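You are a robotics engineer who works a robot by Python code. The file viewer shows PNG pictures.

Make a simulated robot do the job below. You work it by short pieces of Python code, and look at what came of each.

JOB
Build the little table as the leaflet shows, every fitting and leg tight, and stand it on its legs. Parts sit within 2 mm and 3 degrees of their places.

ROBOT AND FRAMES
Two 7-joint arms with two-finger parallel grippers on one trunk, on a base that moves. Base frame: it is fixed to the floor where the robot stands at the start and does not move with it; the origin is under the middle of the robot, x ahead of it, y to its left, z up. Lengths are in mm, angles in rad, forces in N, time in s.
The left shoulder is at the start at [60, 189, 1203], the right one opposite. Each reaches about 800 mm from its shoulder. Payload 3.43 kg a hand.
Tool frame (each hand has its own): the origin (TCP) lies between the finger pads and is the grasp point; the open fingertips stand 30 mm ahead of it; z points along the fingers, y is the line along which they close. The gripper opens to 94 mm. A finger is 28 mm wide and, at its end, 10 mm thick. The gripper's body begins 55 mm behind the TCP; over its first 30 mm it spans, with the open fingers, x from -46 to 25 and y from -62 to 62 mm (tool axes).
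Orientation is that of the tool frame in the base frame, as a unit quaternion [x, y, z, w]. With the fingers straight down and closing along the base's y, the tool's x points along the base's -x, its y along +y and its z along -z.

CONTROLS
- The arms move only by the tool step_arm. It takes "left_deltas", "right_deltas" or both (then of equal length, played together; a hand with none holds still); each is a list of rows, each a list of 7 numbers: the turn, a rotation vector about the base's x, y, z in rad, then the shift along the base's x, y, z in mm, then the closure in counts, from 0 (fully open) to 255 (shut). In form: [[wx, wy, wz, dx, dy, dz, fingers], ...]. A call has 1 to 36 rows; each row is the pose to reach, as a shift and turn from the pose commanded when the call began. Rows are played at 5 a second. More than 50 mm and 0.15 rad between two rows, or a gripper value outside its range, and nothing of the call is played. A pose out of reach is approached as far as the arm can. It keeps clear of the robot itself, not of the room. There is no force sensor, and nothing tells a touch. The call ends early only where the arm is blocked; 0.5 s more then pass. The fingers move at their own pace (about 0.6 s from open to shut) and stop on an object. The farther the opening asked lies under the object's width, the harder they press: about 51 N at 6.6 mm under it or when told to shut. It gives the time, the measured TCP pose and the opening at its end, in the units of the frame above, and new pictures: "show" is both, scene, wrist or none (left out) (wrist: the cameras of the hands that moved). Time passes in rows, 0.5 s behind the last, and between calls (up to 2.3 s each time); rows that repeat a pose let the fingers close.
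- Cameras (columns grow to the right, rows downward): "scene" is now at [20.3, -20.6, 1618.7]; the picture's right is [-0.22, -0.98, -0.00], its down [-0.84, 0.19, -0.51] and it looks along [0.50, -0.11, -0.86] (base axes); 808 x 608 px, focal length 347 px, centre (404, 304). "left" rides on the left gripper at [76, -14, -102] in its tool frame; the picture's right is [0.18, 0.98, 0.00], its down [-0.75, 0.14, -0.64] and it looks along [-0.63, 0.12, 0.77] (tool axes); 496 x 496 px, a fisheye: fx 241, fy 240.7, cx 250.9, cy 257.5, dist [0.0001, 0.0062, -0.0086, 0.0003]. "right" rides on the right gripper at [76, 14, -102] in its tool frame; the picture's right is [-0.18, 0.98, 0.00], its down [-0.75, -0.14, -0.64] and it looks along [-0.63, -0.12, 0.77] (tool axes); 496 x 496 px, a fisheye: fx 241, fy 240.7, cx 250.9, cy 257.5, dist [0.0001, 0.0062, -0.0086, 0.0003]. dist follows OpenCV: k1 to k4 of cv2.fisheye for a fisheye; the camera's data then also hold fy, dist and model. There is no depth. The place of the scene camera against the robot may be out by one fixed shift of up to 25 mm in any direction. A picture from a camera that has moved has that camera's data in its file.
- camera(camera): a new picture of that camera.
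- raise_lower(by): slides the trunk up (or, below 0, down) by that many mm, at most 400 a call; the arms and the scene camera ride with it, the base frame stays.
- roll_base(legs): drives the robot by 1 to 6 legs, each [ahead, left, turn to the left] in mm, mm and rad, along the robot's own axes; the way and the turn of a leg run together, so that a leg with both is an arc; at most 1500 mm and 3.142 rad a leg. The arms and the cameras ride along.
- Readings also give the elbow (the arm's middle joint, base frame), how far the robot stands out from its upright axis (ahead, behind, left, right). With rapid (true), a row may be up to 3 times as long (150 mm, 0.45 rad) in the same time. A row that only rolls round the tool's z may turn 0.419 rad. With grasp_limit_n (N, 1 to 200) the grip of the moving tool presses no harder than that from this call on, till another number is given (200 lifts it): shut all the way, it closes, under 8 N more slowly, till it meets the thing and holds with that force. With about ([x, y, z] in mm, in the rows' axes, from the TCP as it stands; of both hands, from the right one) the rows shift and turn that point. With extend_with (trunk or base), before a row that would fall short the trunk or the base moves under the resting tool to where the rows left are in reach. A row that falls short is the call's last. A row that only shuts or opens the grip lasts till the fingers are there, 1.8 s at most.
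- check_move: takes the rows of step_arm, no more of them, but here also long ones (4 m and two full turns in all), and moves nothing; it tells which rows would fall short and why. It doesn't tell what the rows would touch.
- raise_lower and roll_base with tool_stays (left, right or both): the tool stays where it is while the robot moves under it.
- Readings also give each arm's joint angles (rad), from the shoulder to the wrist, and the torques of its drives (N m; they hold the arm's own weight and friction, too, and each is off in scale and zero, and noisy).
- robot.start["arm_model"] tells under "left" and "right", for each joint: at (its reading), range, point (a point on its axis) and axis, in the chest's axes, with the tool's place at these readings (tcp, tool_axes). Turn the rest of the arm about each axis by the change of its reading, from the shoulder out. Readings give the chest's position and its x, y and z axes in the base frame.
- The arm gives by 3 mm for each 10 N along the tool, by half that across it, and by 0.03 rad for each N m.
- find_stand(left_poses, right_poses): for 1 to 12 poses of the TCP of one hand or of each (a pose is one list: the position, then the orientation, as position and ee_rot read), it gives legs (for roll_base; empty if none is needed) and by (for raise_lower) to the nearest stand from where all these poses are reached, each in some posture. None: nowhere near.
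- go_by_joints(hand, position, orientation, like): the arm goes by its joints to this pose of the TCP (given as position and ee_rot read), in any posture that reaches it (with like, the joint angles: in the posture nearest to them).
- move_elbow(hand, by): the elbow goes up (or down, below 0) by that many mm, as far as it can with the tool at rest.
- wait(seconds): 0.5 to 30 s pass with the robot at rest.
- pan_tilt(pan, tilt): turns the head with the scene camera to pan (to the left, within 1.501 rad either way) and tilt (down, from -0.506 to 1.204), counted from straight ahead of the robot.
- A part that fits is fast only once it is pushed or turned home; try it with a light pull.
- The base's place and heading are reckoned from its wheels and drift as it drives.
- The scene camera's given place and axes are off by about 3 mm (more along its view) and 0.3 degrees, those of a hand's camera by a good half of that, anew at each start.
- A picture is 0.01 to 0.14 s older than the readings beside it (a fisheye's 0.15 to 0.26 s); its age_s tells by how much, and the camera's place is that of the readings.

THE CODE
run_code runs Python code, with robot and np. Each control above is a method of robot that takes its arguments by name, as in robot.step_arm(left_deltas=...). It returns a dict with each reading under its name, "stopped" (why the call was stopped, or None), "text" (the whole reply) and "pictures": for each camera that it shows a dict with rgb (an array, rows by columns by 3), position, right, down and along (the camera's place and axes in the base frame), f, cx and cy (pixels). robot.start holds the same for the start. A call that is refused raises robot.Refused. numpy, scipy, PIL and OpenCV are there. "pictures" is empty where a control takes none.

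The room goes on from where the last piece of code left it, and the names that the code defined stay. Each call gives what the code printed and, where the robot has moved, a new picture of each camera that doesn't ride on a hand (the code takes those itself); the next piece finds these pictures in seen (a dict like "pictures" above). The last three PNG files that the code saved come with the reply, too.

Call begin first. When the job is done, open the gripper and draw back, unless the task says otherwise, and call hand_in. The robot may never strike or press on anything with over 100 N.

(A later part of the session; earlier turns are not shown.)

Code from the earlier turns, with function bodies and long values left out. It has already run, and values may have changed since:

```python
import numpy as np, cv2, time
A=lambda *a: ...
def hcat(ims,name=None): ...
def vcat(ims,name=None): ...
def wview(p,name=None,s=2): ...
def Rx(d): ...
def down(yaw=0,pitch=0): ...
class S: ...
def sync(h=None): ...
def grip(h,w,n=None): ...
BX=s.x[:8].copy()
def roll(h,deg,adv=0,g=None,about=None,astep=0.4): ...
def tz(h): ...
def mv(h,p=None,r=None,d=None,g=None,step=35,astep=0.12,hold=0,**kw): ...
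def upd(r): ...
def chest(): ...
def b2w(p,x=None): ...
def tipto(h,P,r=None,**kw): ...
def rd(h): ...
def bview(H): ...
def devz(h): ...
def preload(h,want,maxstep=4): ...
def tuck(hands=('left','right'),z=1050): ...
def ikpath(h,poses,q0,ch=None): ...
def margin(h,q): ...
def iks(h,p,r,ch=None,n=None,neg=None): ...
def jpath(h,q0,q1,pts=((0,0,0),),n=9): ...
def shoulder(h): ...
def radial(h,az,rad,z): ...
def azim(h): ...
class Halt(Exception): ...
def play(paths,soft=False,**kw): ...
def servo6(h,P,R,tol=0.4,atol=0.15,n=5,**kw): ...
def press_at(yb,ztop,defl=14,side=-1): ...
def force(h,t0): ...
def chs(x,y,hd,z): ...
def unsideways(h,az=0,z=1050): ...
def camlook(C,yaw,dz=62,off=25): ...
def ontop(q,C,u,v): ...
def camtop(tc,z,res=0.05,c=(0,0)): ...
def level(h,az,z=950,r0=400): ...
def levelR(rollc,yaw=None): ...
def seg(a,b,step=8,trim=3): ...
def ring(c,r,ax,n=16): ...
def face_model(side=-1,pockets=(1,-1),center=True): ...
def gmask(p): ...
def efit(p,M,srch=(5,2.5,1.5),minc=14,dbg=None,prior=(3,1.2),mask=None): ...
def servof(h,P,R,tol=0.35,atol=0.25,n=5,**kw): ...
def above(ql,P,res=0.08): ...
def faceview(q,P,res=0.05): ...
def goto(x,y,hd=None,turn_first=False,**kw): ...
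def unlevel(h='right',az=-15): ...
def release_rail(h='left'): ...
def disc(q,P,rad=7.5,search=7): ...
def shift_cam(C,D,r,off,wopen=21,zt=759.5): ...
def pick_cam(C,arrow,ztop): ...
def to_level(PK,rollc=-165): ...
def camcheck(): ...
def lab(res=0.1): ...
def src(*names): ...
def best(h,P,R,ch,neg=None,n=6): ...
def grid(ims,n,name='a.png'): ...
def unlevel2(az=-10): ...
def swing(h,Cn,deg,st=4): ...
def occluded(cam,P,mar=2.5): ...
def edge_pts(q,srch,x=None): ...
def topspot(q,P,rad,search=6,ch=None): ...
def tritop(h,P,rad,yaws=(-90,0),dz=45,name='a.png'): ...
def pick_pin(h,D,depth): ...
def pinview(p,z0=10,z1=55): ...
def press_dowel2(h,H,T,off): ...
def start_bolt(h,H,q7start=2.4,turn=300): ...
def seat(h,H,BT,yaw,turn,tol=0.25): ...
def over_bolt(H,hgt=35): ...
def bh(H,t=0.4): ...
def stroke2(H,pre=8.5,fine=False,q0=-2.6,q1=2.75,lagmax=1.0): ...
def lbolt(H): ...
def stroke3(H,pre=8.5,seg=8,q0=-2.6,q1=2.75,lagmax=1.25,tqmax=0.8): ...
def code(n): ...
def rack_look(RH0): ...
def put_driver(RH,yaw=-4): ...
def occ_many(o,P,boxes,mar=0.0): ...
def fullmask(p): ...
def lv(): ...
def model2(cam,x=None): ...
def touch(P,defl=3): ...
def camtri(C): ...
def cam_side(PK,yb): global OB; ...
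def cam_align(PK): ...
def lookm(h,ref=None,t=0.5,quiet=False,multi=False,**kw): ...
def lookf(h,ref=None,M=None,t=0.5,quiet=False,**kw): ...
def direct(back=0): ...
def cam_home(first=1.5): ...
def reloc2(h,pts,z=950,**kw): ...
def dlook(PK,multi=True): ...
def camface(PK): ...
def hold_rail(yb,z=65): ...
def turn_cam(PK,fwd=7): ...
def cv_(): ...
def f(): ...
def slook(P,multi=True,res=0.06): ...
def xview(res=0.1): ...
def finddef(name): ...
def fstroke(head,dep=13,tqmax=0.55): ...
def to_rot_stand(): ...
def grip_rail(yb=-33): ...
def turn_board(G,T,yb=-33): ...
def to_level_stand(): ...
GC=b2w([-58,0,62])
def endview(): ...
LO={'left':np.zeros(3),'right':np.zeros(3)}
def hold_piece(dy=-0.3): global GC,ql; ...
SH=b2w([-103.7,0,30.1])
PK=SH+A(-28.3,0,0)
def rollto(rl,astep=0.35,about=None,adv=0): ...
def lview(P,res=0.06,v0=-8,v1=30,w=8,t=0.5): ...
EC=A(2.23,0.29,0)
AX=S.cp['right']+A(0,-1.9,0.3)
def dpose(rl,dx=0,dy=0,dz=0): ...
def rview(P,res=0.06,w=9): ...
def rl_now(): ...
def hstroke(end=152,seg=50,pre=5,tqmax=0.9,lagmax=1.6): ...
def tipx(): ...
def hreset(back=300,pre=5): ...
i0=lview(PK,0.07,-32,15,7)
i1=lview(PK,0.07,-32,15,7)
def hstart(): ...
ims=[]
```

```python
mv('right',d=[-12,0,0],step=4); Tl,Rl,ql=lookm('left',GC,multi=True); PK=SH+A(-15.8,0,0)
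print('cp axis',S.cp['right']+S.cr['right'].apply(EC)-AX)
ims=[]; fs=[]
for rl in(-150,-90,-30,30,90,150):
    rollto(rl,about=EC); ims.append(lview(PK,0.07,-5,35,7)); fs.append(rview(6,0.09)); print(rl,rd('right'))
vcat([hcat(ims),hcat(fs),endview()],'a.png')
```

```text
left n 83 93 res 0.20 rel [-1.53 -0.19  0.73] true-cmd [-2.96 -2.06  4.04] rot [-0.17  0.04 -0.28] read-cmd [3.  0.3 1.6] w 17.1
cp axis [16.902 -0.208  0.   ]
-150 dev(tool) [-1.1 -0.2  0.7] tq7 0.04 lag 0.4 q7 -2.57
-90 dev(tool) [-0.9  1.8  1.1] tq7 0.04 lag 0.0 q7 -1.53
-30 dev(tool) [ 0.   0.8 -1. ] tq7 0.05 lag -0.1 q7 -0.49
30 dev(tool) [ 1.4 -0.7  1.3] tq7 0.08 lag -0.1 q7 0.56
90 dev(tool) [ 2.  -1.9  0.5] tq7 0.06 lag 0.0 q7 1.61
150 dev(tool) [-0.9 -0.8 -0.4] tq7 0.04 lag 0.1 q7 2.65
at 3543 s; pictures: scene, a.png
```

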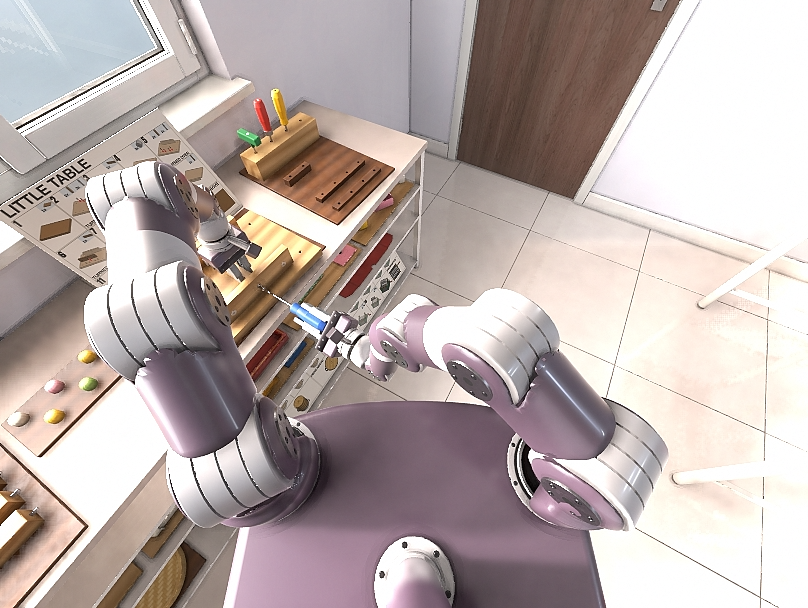

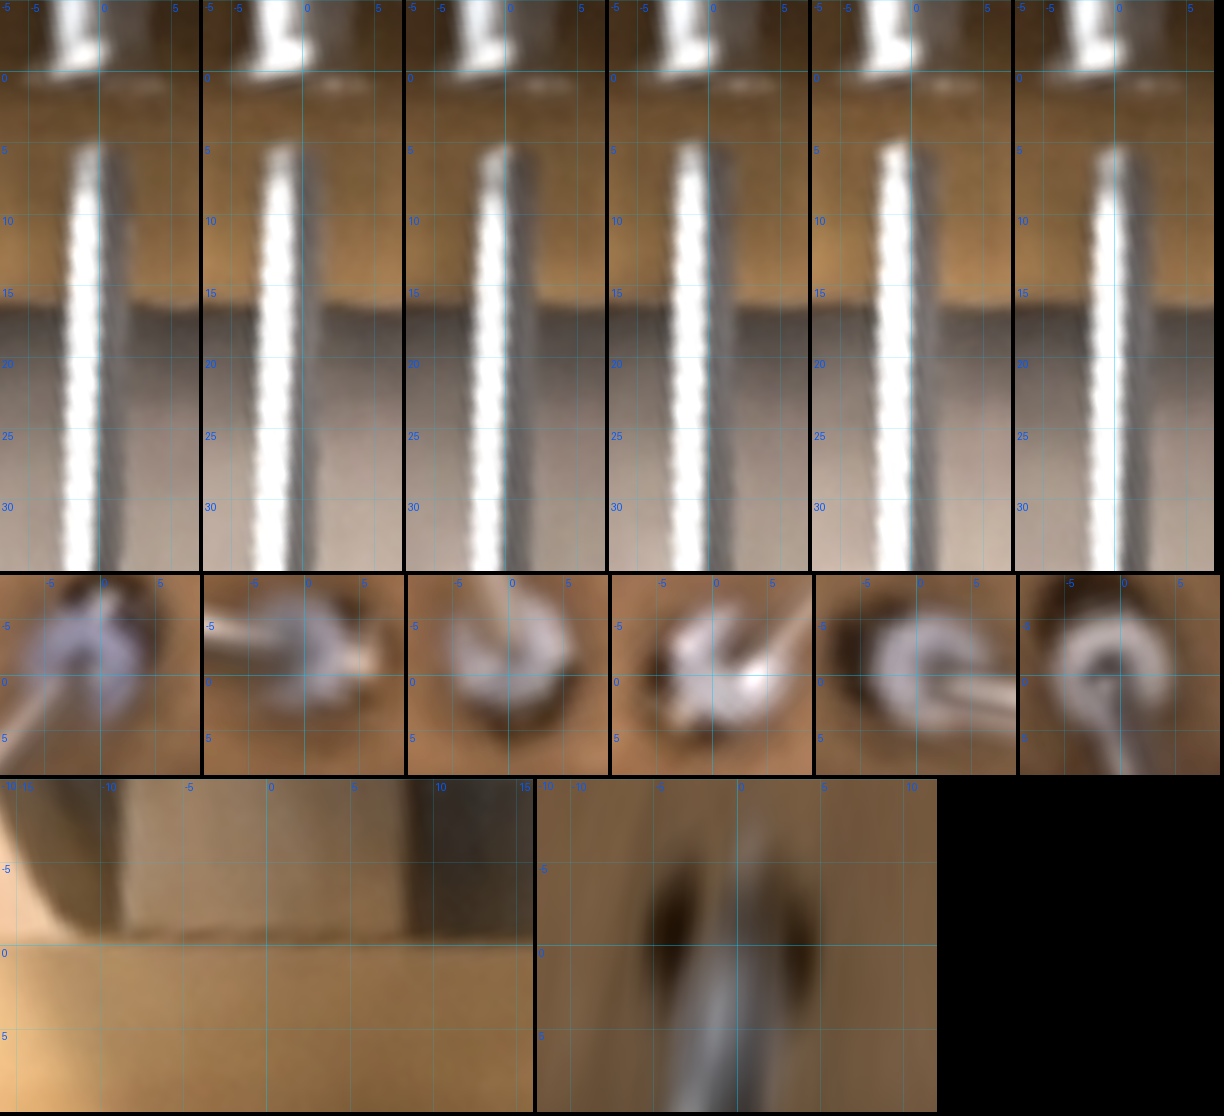

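```python
rollto(-158,about=EC); mv('right',d=[4.8+2.5,0.2,0],step=2); print(rd('right'))
def hfind(maxd=70,st=6,tq=0.3):
    log=[]
    for i in range(int(maxd/st)):
        roll('right',st,about=EC,astep=0.1); log.append((round(rl_now()),round(S.tq['right'][6],2),round(devz('right'),1)))
        if S.tq['right'][6]>tq: print('found',log); return True
        if devz('right')<1.0: mv('right',d=[1.5,0,0],step=2)
    print('not found',log); return False
ok=hfind(); i0=lview(PK,0.07,-18,15,7)
if ok:
    preload('right',3.5,3); roll('right',15,about=EC,astep=0.1); log=[]
    for i in range(12):
        roll('right',-2,about=EC); log.append((-2*i-2,round(S.tq['right'][6],2),round(tz('right'),1)))
        if S.tq['right'][6]<-0.25: break
    print(log)
i0.save('a.png')
```

```text
dev(tool) [-1.5 -1.2 -0.2] tq7 -0.13 lag 0.4 q7 -2.71
found [(-152, 0.09, 0.1), (-146, 0.61, 1.1)]
[(-2, 0.1, 0.1), (-4, 0.06, 0.4), (-6, 0.05, 0.2), (-8, 0.11, 0.5), (-10, -0.45, 1.3)]
at 3555 s; pictures: scene, a.png
```

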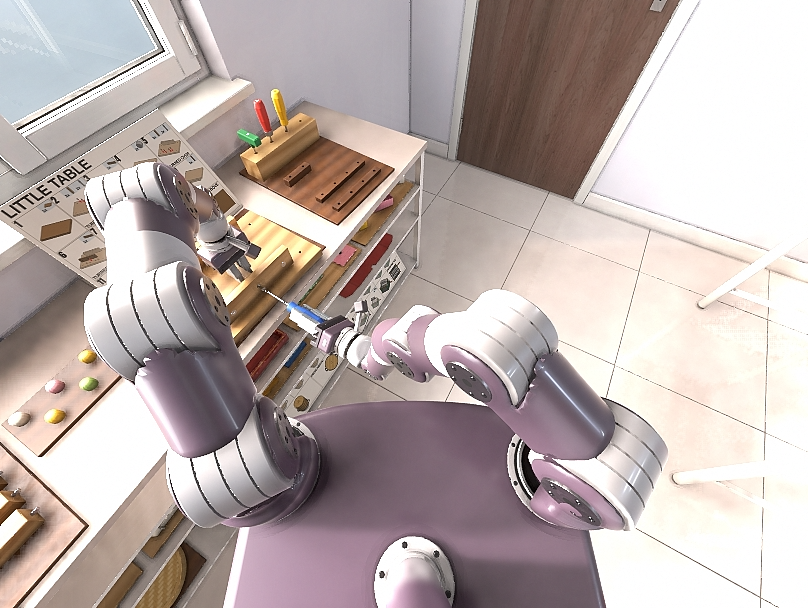

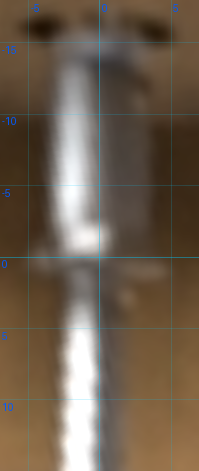

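```python
def hreset(back=300):
    h='right'; roll(h,-4+min(0,tz(h)),about=EC); x0=tipx(); P=S.cp[h].copy(); mv(h,[x0-7,P[1],P[2]],step=4); roll(h,-back,about=EC,astep=0.4); P=S.cp[h].copy()
    mv(h,[x0-0.3,P[1],P[2]],step=3); print('re-insert devz',round(devz(h),1),end=' ')
    return hfind(st=7,tq=0.25)
def hstroke(end=152,seg=50,pre=3.5,tqmax=0.9,lagmax=1.6):
    h='right'; log=[]; res=0
    while rl_now()<end-0.5:
        preload(h,pre,2.5); sg=min(seg,end-rl_now()); roll(h,sg,sg/120,about=EC,astep=0.2); log.append((round(rl_now()),round(tz(h),1),round(S.tq[h][6],2),round(devz(h),1)))
        if S.tq[h][6]>tqmax or tz(h)<-lagmax: res=1; break
        if S.tq[h][6]<0.17 and sg>12: res=2; print('LOST'); break
    print(log); return res
ims=[]
for k in range(4):
    t=hstroke(end=153,seg=77,tqmax=1.35,lagmax=2.8); ims.append(lview(SH,0.07,-5,25,7,t=0))
    if t or not hreset(): break
hcat(ims,'a.png'); print(rd('left'),S.w)
```

```text
[(-64, -1.1, 0.59, 3.6), (13, -1.2, 0.68, 3.4), (90, -1.0, 0.65, 4.1), (153, -1.1, 0.71, 3.6)]
re-insert devz 3.5 not found [(-145, 0.03, 3.4), (-138, 0.02, 3.1), (-131, 0.06, 3.1), (-124, 0.07, 3.0), (-117, 0.07, 3.0), (-110, 0.12, 3.0), (-103, 0.06, 3.0), (-96, 0.03, 2.8), (-89, 0.05, 2.6), (-82, 0.06, 2.3)]
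dev(tool) [-2.6  0.4 -0. ] tq7 0.11 lag 0.1 q7 0.56 {'left': 17.1, 'right': 26.7}
at 3575 s; pictures: scene, a.png
```

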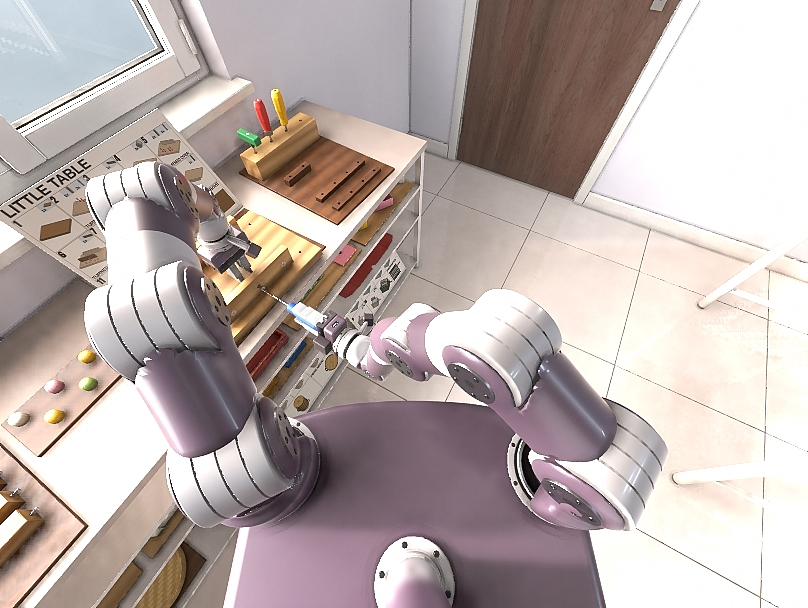

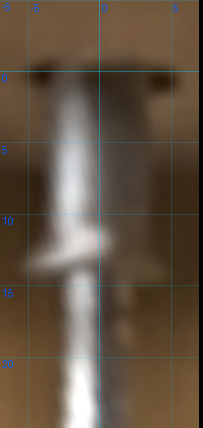

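```python
PK=SH+A(-13.8,0,0); ims=[lview(PK,0.05,-5,15,7),rview(-0.5,0.045)]; print(rd('right'))
mv('right',d=[-4.5,0,0],step=3); ims+=[lview(PK,0.05,-5,15,7),rview(2,0.045)]; print(rd('right'))
rollto(-152,about=EC); ims+=[lview(PK,0.05,-5,15,7),rview(2,0.045)]; print(rd('right'))
vcat([hcat(ims[:4]),hcat(ims[4:])],'a.png')
```

```text
dev(tool) [-1.4  4.2 -2.3] tq7 0.05 lag -0.0 q7 -1.39
dev(tool) [-0.7  0.8  1.4] tq7 0.09 lag 0.1 q7 -1.39
dev(tool) [-1.4  0.   1.4] tq7 0.14 lag 0.1 q7 -2.61
at 3579 s; pictures: scene, a.png
```

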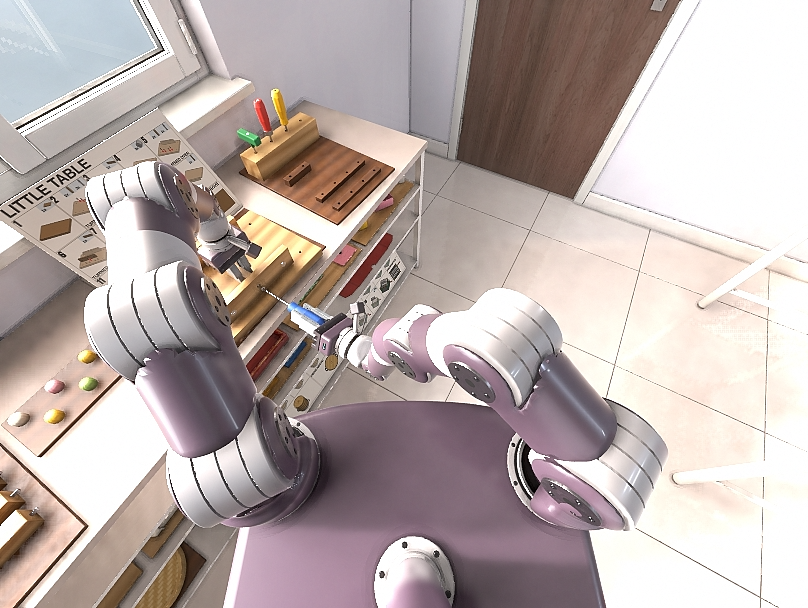

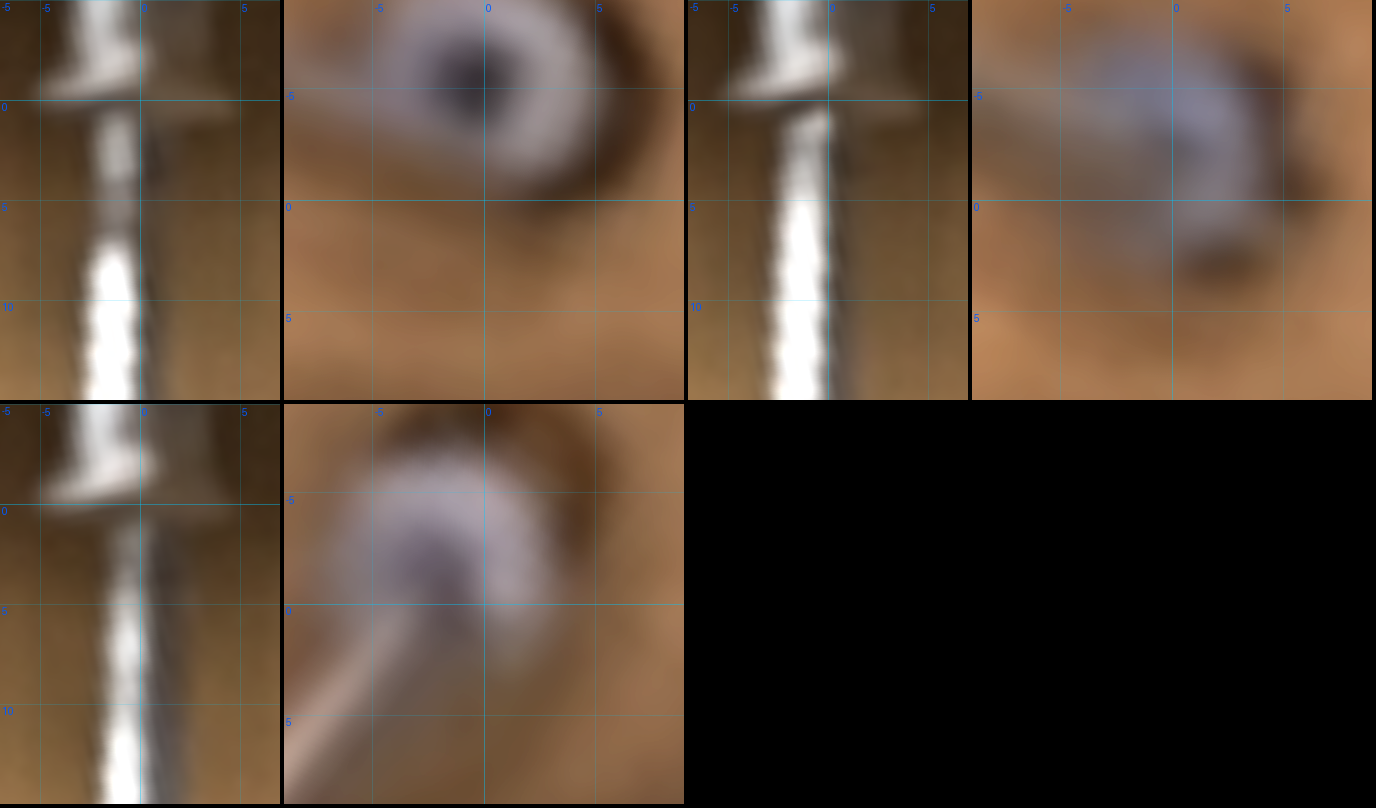

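```python
OFFS=[(0,0),(0.7,0.3),(0,0.8),(-0.7,0.3),(-0.5,-0.6),(0.5,-0.6),(1.3,0.3),(0.5,1.4),(-0.8,1.2),(-1.4,0),(0,-1.4)]
def hprobe(x0):
    h='right'; P=S.cp[h].copy(); log=[]
    for dy,dz in OFFS:
        mv(h,[x0-5,P[1]+dy,P[2]+dz],step=3); d_=devz(h); mv(h,[x0+0.3,P[1]+dy,P[2]+dz],step=2); e=devz(h); log.append((dy,dz,round(d_,1),round(e,1)))
        if e<2.2:
            print('probe',log,end=' '); x1=tipx()
            for k in range(2):
                roll(h,7,about=EC,astep=0.1)
                if S.tq[h][6]>0.25: return True
            print('no torque'); roll(h,-14,about=EC)
        mv(h,[x0-5,P[1]+dy,P[2]+dz],step=3)
    print('probe failed',log); mv(h,[x0-5,P[1],P[2]]); return False
def hreset(back=300):
    h='right'; roll(h,-4+min(0,tz(h)),about=EC); x0=tipx(); S.x0=x0; P=S.cp[h].copy(); mv(h,[x0-7,P[1],P[2]],step=4); roll(h,-back,about=EC,astep=0.4); return hprobe(x0)
x0=S.cp['right'][0]+4.8; mv('right',d=[-1,0.6,0.4]); ok=hprobe(x0); print(ok)
ims=[]
for k in range(3):
    if not ok: break
    t=hstroke(end=153,seg=77,tqmax=1.35,lagmax=2.8); ims.append(lview(SH,0.07,-5,25,7,t=0))
    if t: break
    ok=hreset()
if ims: hcat(ims,'a.png')
```

```text
probe [(0, 0, -0.1, 3.4), (0.7, 0.3, -0.5, 4.4), (0, 0.8, -0.4, 0.7)] True
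[(-68, -1.2, 0.71, 3.2), (9, -1.3, 0.8, 1.9), (86, -1.1, 0.8, 4.7), (153, -1.0, 0.78, 3.5)]
probe [(0, 0, -0.4, -0.6)] [(-68, -1.3, 0.76, 3.0), (9, -1.0, 0.85, 2.4), (86, -1.3, 0.83, 3.4), (153, -1.3, 0.88, 3.6)]
probe [(0, 0, -0.5, 1.3)] [(-68, -1.2, 0.89, 2.1), (9, -1.2, 0.9, 4.4), (86, -1.4, 0.96, 3.7), (153, -1.3, 0.96, 3.3)]
probe [(0, 0, 0.1, 1.2)]
at 3632 s; pictures: scene, a.png
```

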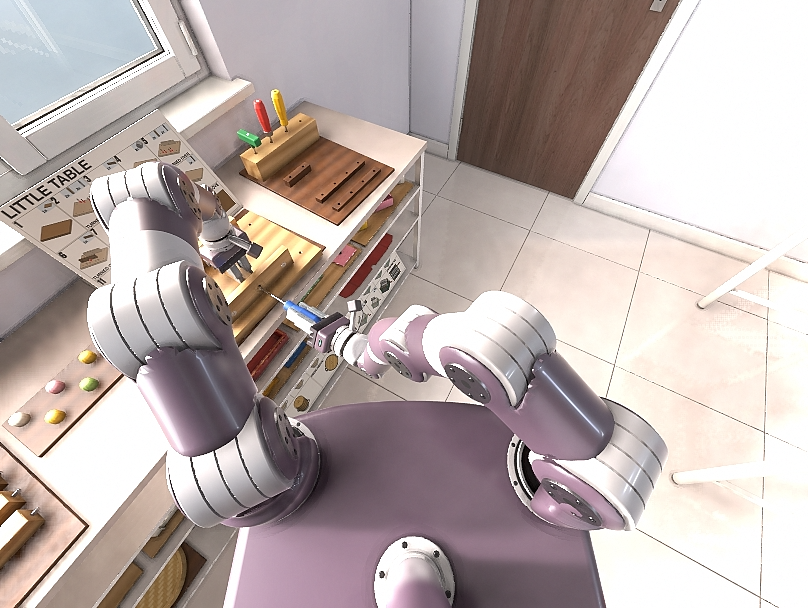

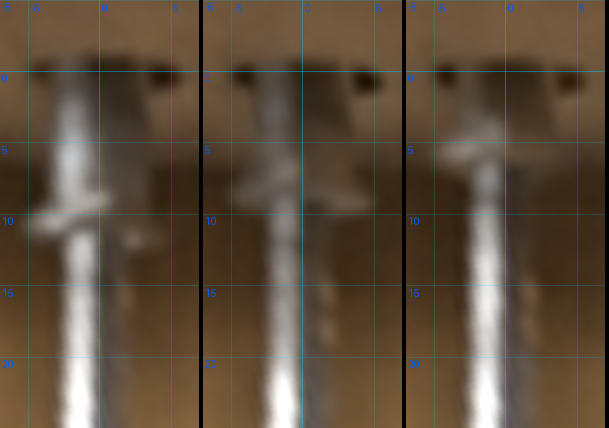

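```python
ims=[]
for k in range(2):
    t=hstroke(end=153,seg=77 if k==0 else 40,tqmax=1.3,lagmax=2.6); ims.append(lview(SH,0.06,-5,20,7,t=0))
    if t: break
    ok=hreset()
    if not ok: break
Tl,Rl,ql=lookm('left',GC); print(np.degrees((Rl*down(BX[3],0).inv()).as_rotvec()))
vcat([hcat(ims),endview()],'a.png')
```

```text
[(-68, -1.5, 0.97, 2.7), (9, -1.7, 0.97, 3.1), (86, -1.7, 0.96, 3.1), (153, -1.5, 1.01, 3.9)]
probe [(0, 0, 0.6, 0.1)] [(-105, -1.6, 1.04, 2.2), (-65, -1.2, 0.96, 3.3), (-25, -1.7, 1.0, 4.7), (15, -1.6, 1.09, 2.7), (55, -1.4, 1.08, 3.2), (95, -1.7, 1.1, 3.2), (135, -1.5, 1.12, 2.7), (153, -1.5, 1.1, 3.4)]
probe [(0, 0, -1.1, 5.2), (0.7, 0.3, -1.8, 4.1), (0, 0.8, -0.1, 4.5), (-0.7, 0.3, -0.1, 2.2)] left n 84 95 res 0.21 rel [-1.53 -0.21  1.  ] true-cmd [-2.97 -2.09  4.31] rot [ 1.5   0.29 -0.1 ] read-cmd [0.5 1.4 2.1] w 17.2
[ 1.483 -0.32  -0.074]
at 3673 s; pictures: scene, a.png
```

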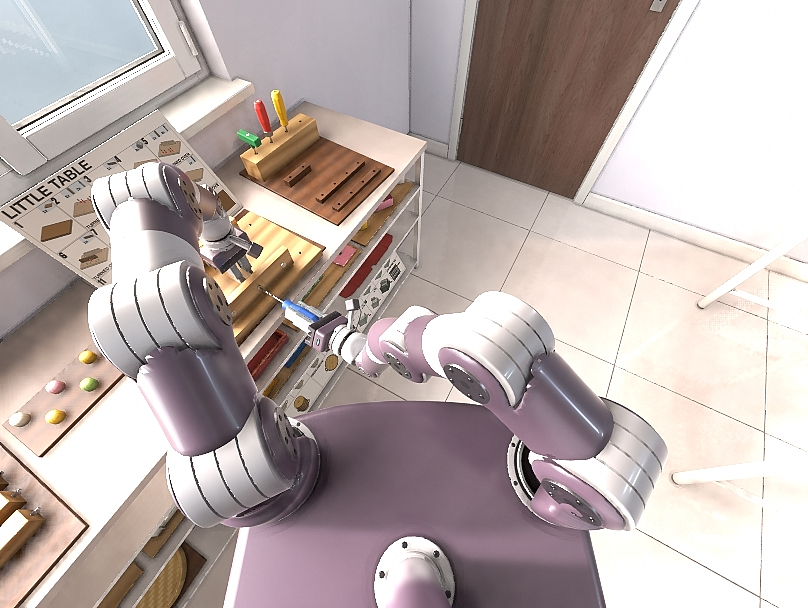

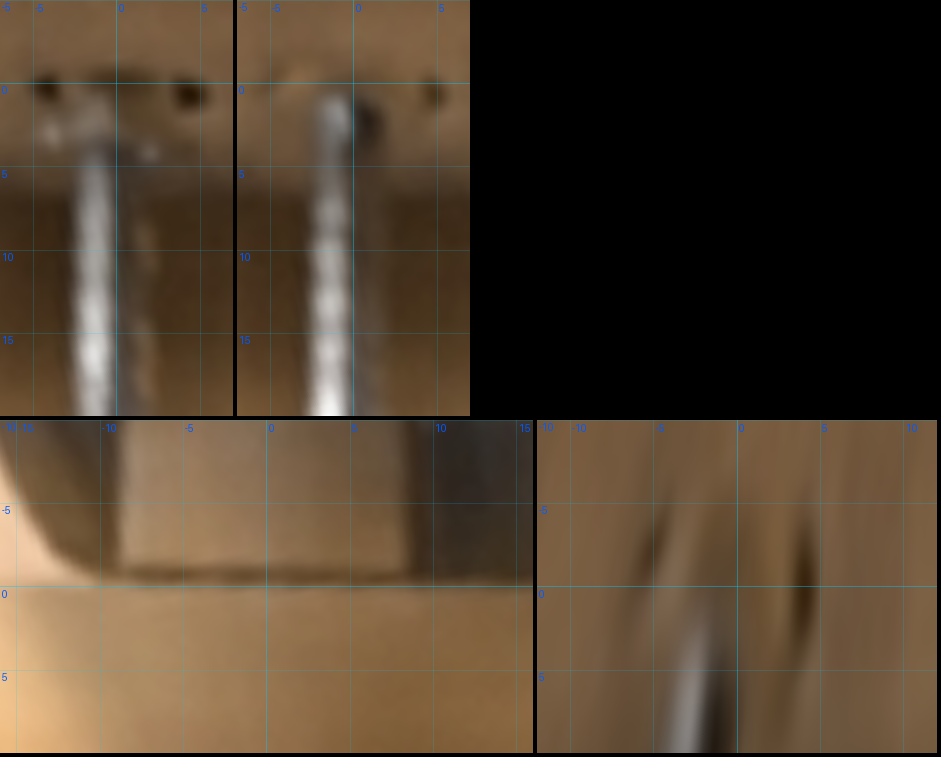

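```python
mv('left',r=Rx(-1.6)*S.cr['left']); Tl,Rl,ql=lookm('left',GC); print(np.degrees((Rl*down(BX[3],0).inv()).as_rotvec()))
def hfine(base=1.12,extra=0.45,seg=12,end=156):
    h='right'; log=[]; res=0
    while rl_now()<end-0.5:
        preload(h,4.5,2.5); sg=min(seg if (not log or log[-1][2]<base+0.12) else 4,end-rl_now()); roll(h,sg,0,about=EC,astep=0.1); log.append((round(rl_now()),round(tz(h),1),round(S.tq[h][6],2)))
        if S.tq[h][6]>base+extra: res=1; break
        if S.tq[h][6]<0.3: res=2; break
    print(res,log,S.w); return res
r_=hfine(); i0=lview(SH,0.05,-6,12,8,t=0); Tl,Rl,ql=lookm('left',GC); print(np.degrees((Rl*down(BX[3],0).inv()).as_rotvec())); vcat([i0,endview()],'a.png')
```

```text
left n 82 96 res 0.20 rel [-1.58  0.66  1.12] true-cmd [-3.02 -1.21  4.43] rot [ 1.54  0.15 -0.05] read-cmd [0.7 0.6 2. ] w 17.2
[-0.078 -0.451 -0.016]
1 [(-134, -1.9, 1.06), (-122, -1.7, 1.07), (-110, -1.6, 1.14), (-98, -1.7, 1.11), (-86, -1.5, 1.14), (-74, -1.9, 1.08), (-62, -1.5, 1.09), (-50, -1.7, 0.98), (-38, -1.8, 1.13), (-26, -1.8, 1.09), (-14, -1.7, 1.12), (-2, -1.9, 1.14), (10, -1.7, 1.06), (22, -1.7, 1.11), (34, -1.9, 1.13), (46, -1.7, 1.03), (58, -2.6, 1.59)] {'left': 17.2, 'right': 26.7}
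left n 79 91 res 0.22 rel [-1.85  0.23  1.06] true-cmd [-3.28 -1.64  4.37] rot [ 1.48  0.08 -0.18] read-cmd [0.4 0.4 0.9] w 17.2
[-0.142 -0.521 -0.142]
at 3692 s; pictures: scene, a.png
```

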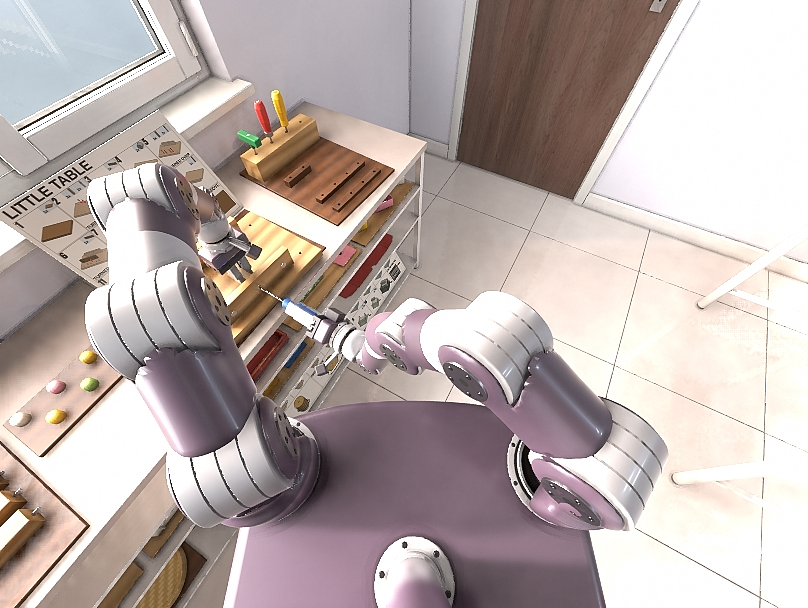

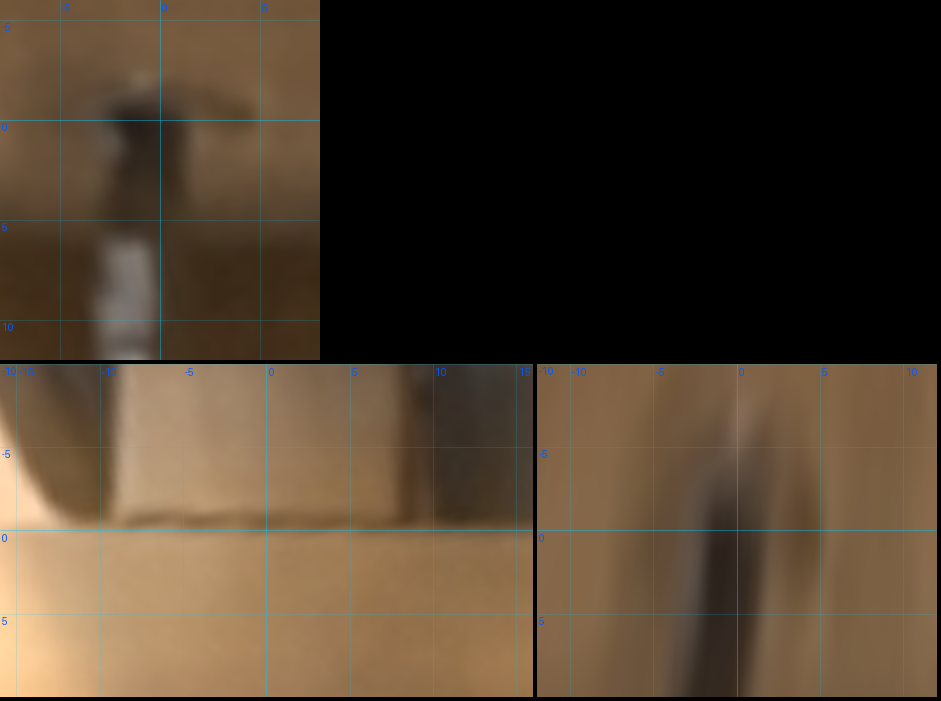

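```python
log=[]
for i in range(10):
    roll('right',1.5,0,about=EC); log.append((round(rl_now(),1),round(tz('right'),1),round(S.tq['right'][6],2),S.w['right']))
    if S.tq['right'][6]>1.95 or S.tq['right'][6]<0.5: break
print(log)
```

```text
[(60.0, -2.7, 1.54, 26.7), (61.5, -2.7, 1.73, 26.7), (63.0, -2.6, 1.5, 26.7), (64.5, -3.2, 1.84, 26.7), (66.0, -3.2, 1.91, 26.7), (67.5, -3.0, 1.8, 26.8), (69.0, -3.2, 1.47, 26.8), (70.5, -3.3, 2.1, 26.8)]
at 3696 s; pictures: scene
```

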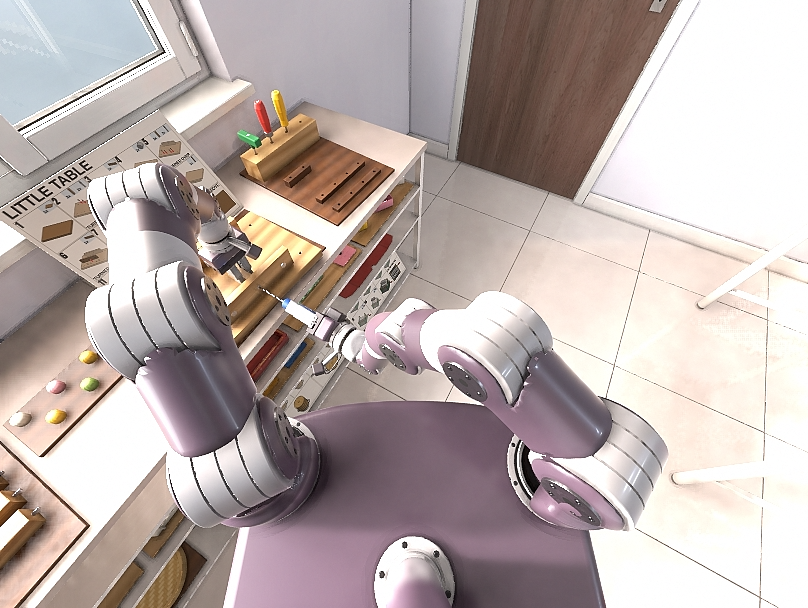

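```python
log=[]
for i in range(10):
    preload('right',5,2); roll('right',1.5,0,about=EC); log.append((round(rl_now(),1),round(tz('right'),1),round(S.tq['right'][6],2),S.w['right']))
    if S.tq['right'][6]>2.4 or S.tq['right'][6]<0.5 or tz('right')<-4.2 or S.w['right']>27.5: break
print(log); Tl,Rl,ql=lookm('left',GC); print(np.degrees((Rl*down(BX[3],0).inv()).as_rotvec()))
```

```text
[(72.0, -3.2, 2.04, 27.1), (73.5, -3.4, 2.12, 27.1), (75.0, -3.7, 1.88, 27.1), (76.5, -3.8, 2.3, 27.2), (78.0, -3.7, 2.37, 27.0), (79.5, -4.3, 2.39, 27.0)]
left n 81 93 res 0.21 rel [-1.91  0.35  1.08] true-cmd [-3.34 -1.52  4.39] rot [ 1.59  0.01 -0.17] read-cmd [0.6 0.1 1. ] w 17.3
[-0.033 -0.588 -0.137]
at 3700 s; pictures: scene
```

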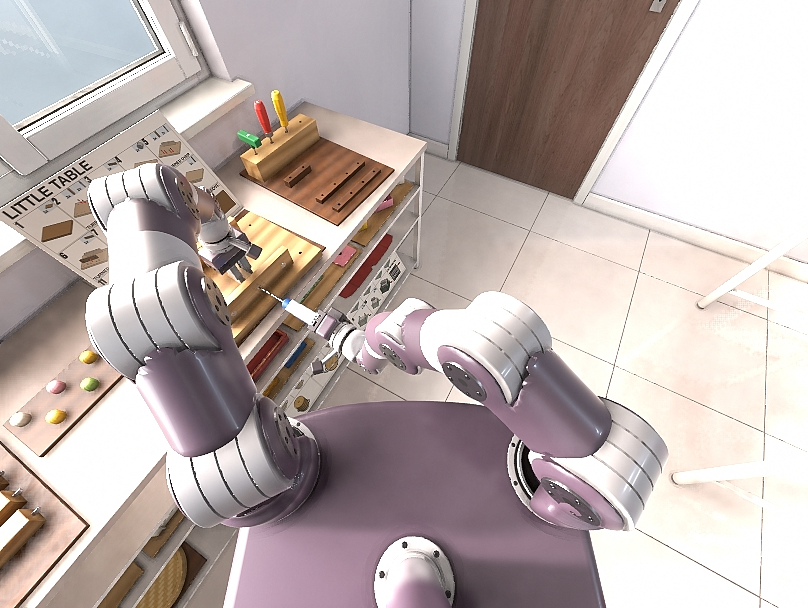

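```python
log=[]
for i in range(8):
    roll('right',-2,0,about=EC); log.append((round(rl_now(),1),round(tz('right'),1),round(S.tq['right'][6],2)))
    if S.tq['right'][6]<0.2: break
print(log); roll('right',-2,about=EC); mv('right',d=[-12,0,0],step=3); mv('right',d=[-18,0,0],step=8); rollto(150,about=EC)
grip('left',45); mv('left',d=[0,0,40],step=10); mv('left',r=down(BX[3],0)); Tl,Rl,ql=lookm('left',GC,multi=True)
T,R,q=lookm('right',multi=True)
vcat([hcat([faceview(q,SH),lview(SH,0.05,-6,18,10,t=0)]),endview()],'a.png')
```

```text
[(77.5, -2.2, 1.4), (75.5, -0.7, 0.59), (73.5, 0.5, 0.1)]
left n 94 111 res 0.18 rel [-2.62 -0.93 40.07] true-cmd [-4.05 -2.8   3.38] rot [-0.07  0.16 -0.11] read-cmd [0.  0.2 1. ] w 45.6
right n 139 200 res 0.34 rel [ 305.03 -247.84  802.03] true-cmd [-1.76 -1.73  2.19] rot [ 0.15 -0.69  0.09] read-cmd [ 0.   0.7 -0.7] w 26.8
at 3709 s; pictures: scene, a.png
```

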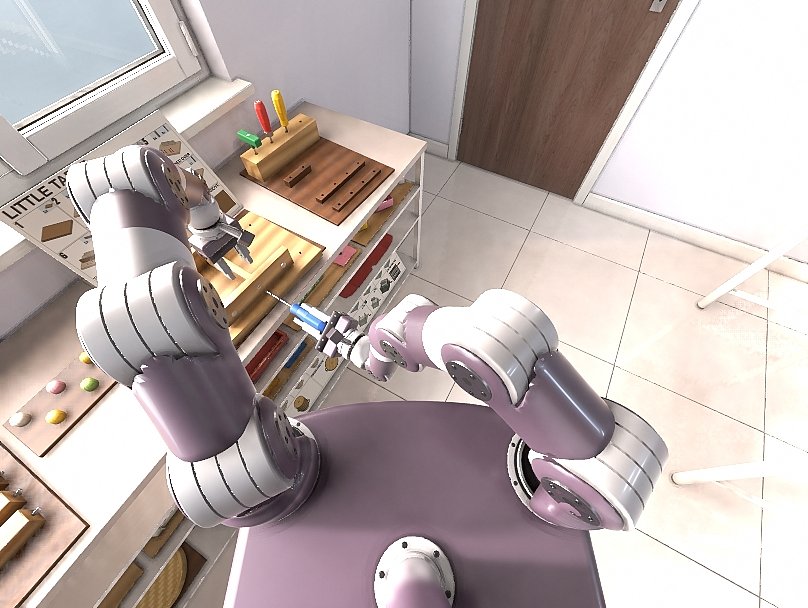

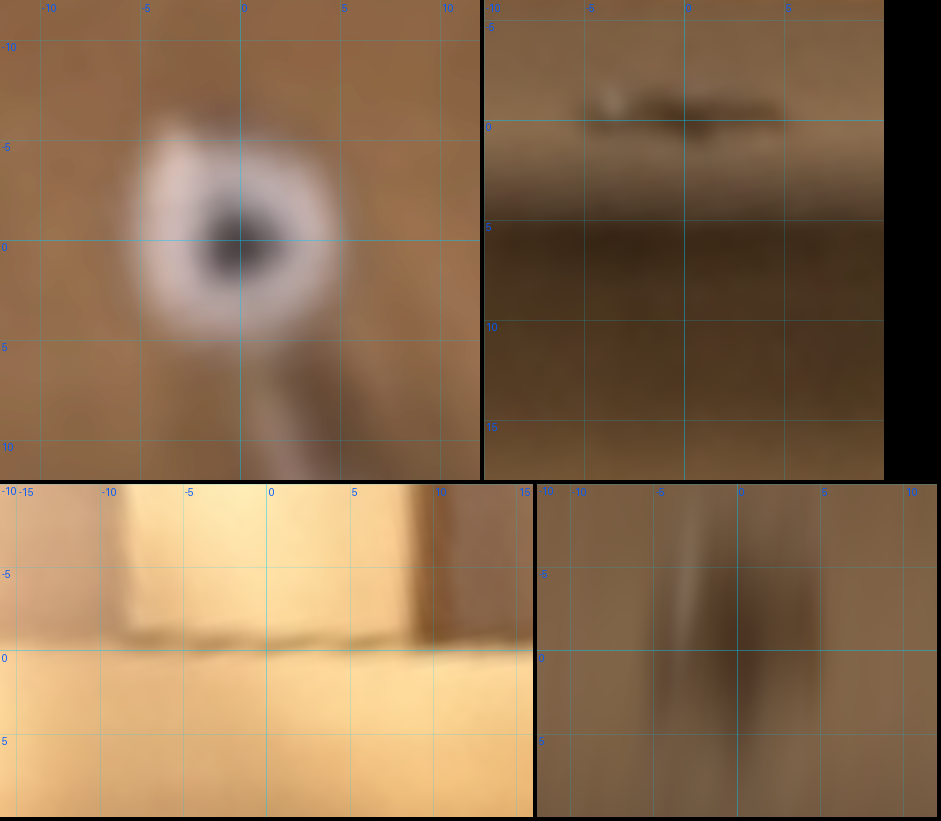

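```python
mv('left',d=[0,0,90]); unlevel2()
vs=to_rot_stand(); mv('right',d=[-30,-90,0])
G,T,q=grip_rail(); wview(q,'b.png',1.2)
assert q['n']>50 and np.abs(T-G-A(0,0,38)).max()<6
vs=turn_board(G,T); print(BX)
```

```text
[-0.86  0.31  0.48  1.68 -0.    0.67  0.02]
base [  56.764 -293.33     0.064] chest [-93.2, -299.8, 1194.9]
base [ 105.363 -299.161   -0.005] chest [-56.6, -320.5, 1193.7]
coarse [ 1.35  1.   -5.   -1.  ]
[[ 0.68 -0.68 -2.3   0.38  3.   61.  ]
 [ 1.76 -0.73 -1.67  0.41  3.   55.  ]]
drift [ 2.22 -5.7  -1.98 -0.6 ] base [ 103.644 -298.379    0.007]
[-0.489  0.508  0.925  1.393  0.005  0.316  2.032]
left n 77 84 res 0.15 rel [ 1.42 -0.99 38.91] true-cmd [ 1.42 -0.99  0.91] rot [0.06 0.37 0.12] read-cmd [1.4 2.1 0.1] w 45.6
17.1
dev(tool) [-0.2 -3.9 -1.3] tq7 0.35 lag 0.8 q7 2.11
dev(tool) [-0.   1.5 -0.7] tq7 -1.50 lag -2.2 q7 0.12
dev(tool) [ 2.6  2.4 -1.9] tq7 -2.08 lag -2.4 q7 -1.34 [-0.234  0.888  0.74   0.934 -0.005  0.579 -1.342]
dev(tool) [-0.2  3.5 -1.9] tq7 -1.47 lag -1.5 q7 -1.33
dev(tool) [ 2.1 -3.7 -1.7] tq7 0.52 lag 1.1 q7 -1.40 [-0.204  1.119  0.541  0.723 -0.003  0.764 -1.403]
coarse [ 1.2  -6.    5.   -0.75]
[[ 0.27 -0.25  0.32  0.    3.   52.  ]
 [ 0.89 -0.59  0.72  0.09  4.   56.  ]]
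board [ 561.1  -244.13  775.54   -1.4 ]
[ 561.101 -244.129  775.54    -1.405   94.558   41.807   84.657  149.075]
at 3769 s; pictures: scene, b.png, a.png
```

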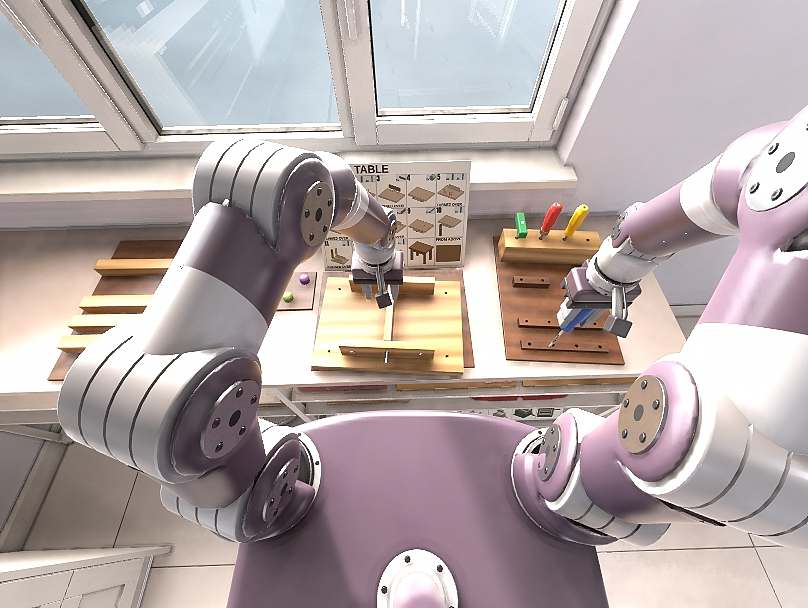

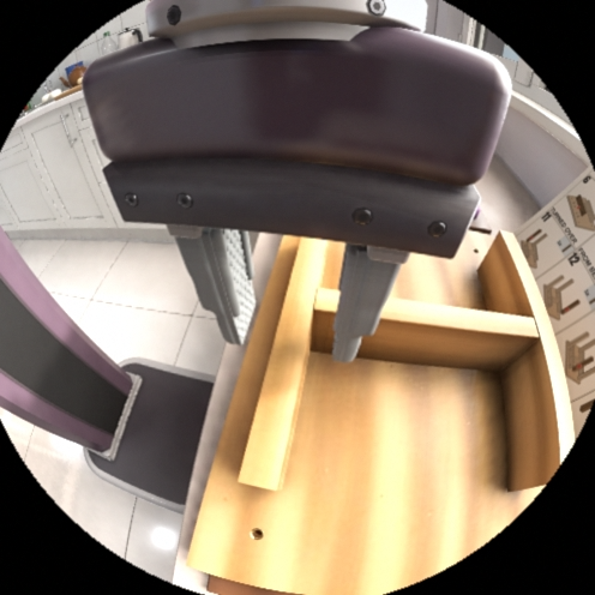

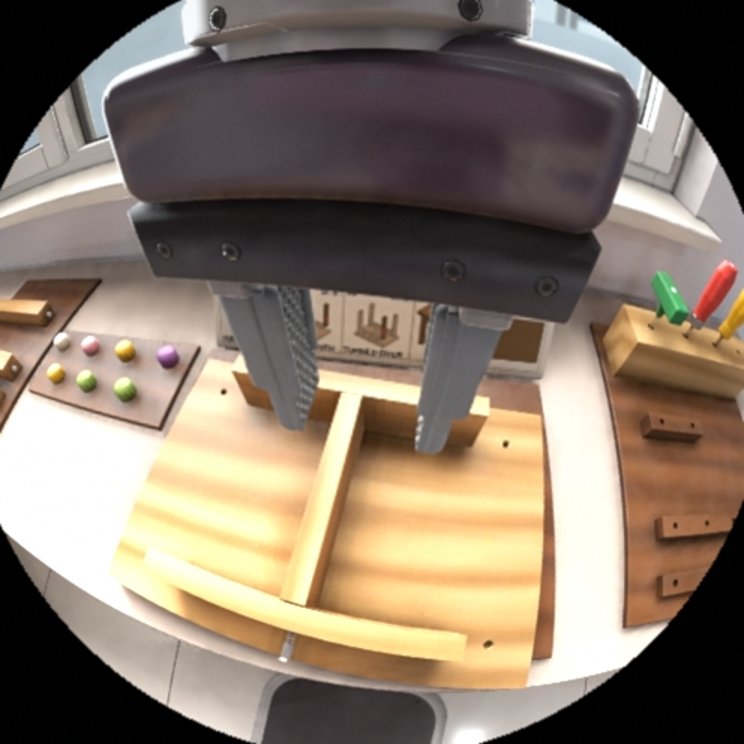

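```python
tuck(); goto(40,-250); goto(-106,-24,-55)
upd(robot.raise_lower(by=1165-chest()[0][2])); sync(); LO['left']=np.zeros(3); LO['right']=np.zeros(3)
vs=reloc2('left',[(-70,50),(-90,10)],960); upd(robot.raise_lower(by=1135-chest()[0][2])); sync()
i0=hold_piece(0); SH=b2w([-103.7,0,30.1])
mv('right',radial('right',-45,380,950),down(-45,0)); level('right',-10,950,380)
PK=b2w([-103.7-28.8,0,30.1]); TT=A(EC[0],EC[1],139)
tipto('right',PK+A(-50,0,60),levelR(0)); roll('right',-90,astep=0.3); tipto('right',PK+A(-14,1,-3),levelR(-90),step=15); print(S.q['right'])
vcat([hcat([lview(PK,0.06,-8,25,10),rview(12,0.06,14)]),hcat([endview(),i0])],'a.png')
```

```text
base [  38.165 -253.855    0.007] chest [-95.7, -254.0, 1196.5]
base [-111.839  -27.363   -1.028] chest [-143.2, 11.4, 1195.0]
coarse [1.32 2.   3.   0.  ]
[[-1.2  -0.1   1.74 -0.22  2.   42.  ]
 [-0.27 -0.07  1.27 -0.06  3.   35.  ]]
drift [ 1.26  2.91  1.51 -0.14] base [-113.63   -31.945   -0.988]
left n 83 102 res 0.13 rel [ 1.08 -1.34 36.91] true-cmd [ 1.08 -1.34  0.91] rot [0.11 0.64 0.18] read-cmd [ 0.8 -0.8 -1.5] w 45.3
servo6 2 err [-0.02  0.07  0.03] [-0.07  0.04  0.16] n 74 96
17.3
left n 68 83 res 0.14 rel [-0.35  0.27  0.79] true-cmd [ 0.35 -1.18  1.82] rot [-0.16  0.66 -0.17] read-cmd [ 1.   0.  -0.8] w 17.3
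right [-0.83  0.08  1.37  1.55  0.01 -1.25  0.  ]
[-0.838  0.974  1.279  0.747 -0.134 -1.433 -1.55 ]
at 3807 s; pictures: scene, a.png
```

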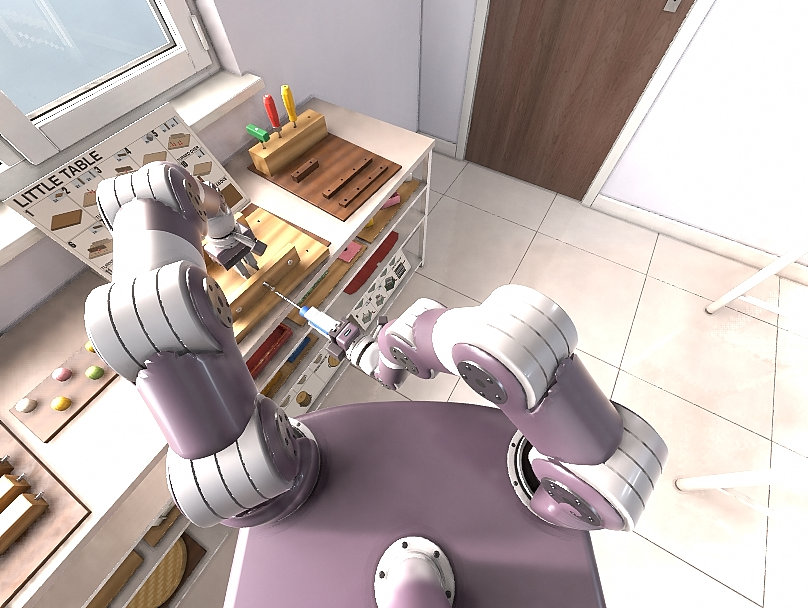

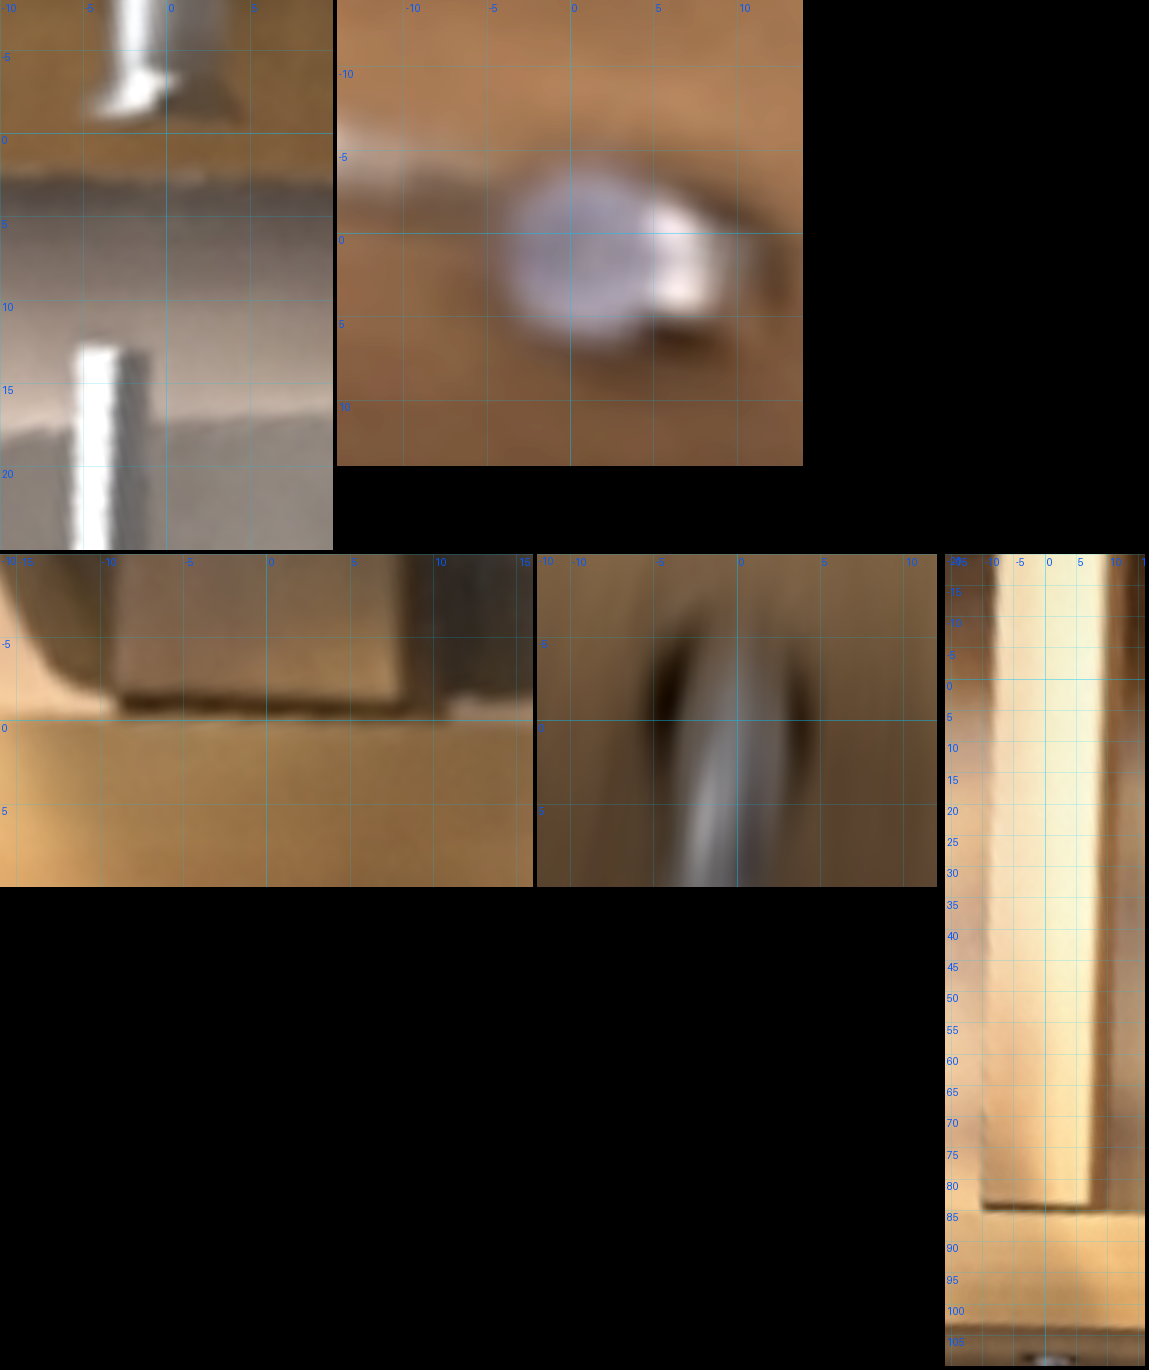

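```python
PK=b2w([-103.7-28.0,0,30.1]); mv('right',d=[10.5,-2.8,-2],step=5)
ims=[lview(PK,0.05,-5,15,7),rview(3,0.045)]
rollto(90,about=EC); ims+=[lview(PK,0.05,-5,15,7),rview(3,0.045)]
rollto(-155,about=EC); ims+=[lview(PK,0.05,-5,15,7),rview(3,0.045)]
vcat([hcat(ims[:4]),hcat(ims[4:])],'a.png')
```

```text
at 3815 s; pictures: scene, a.png
```

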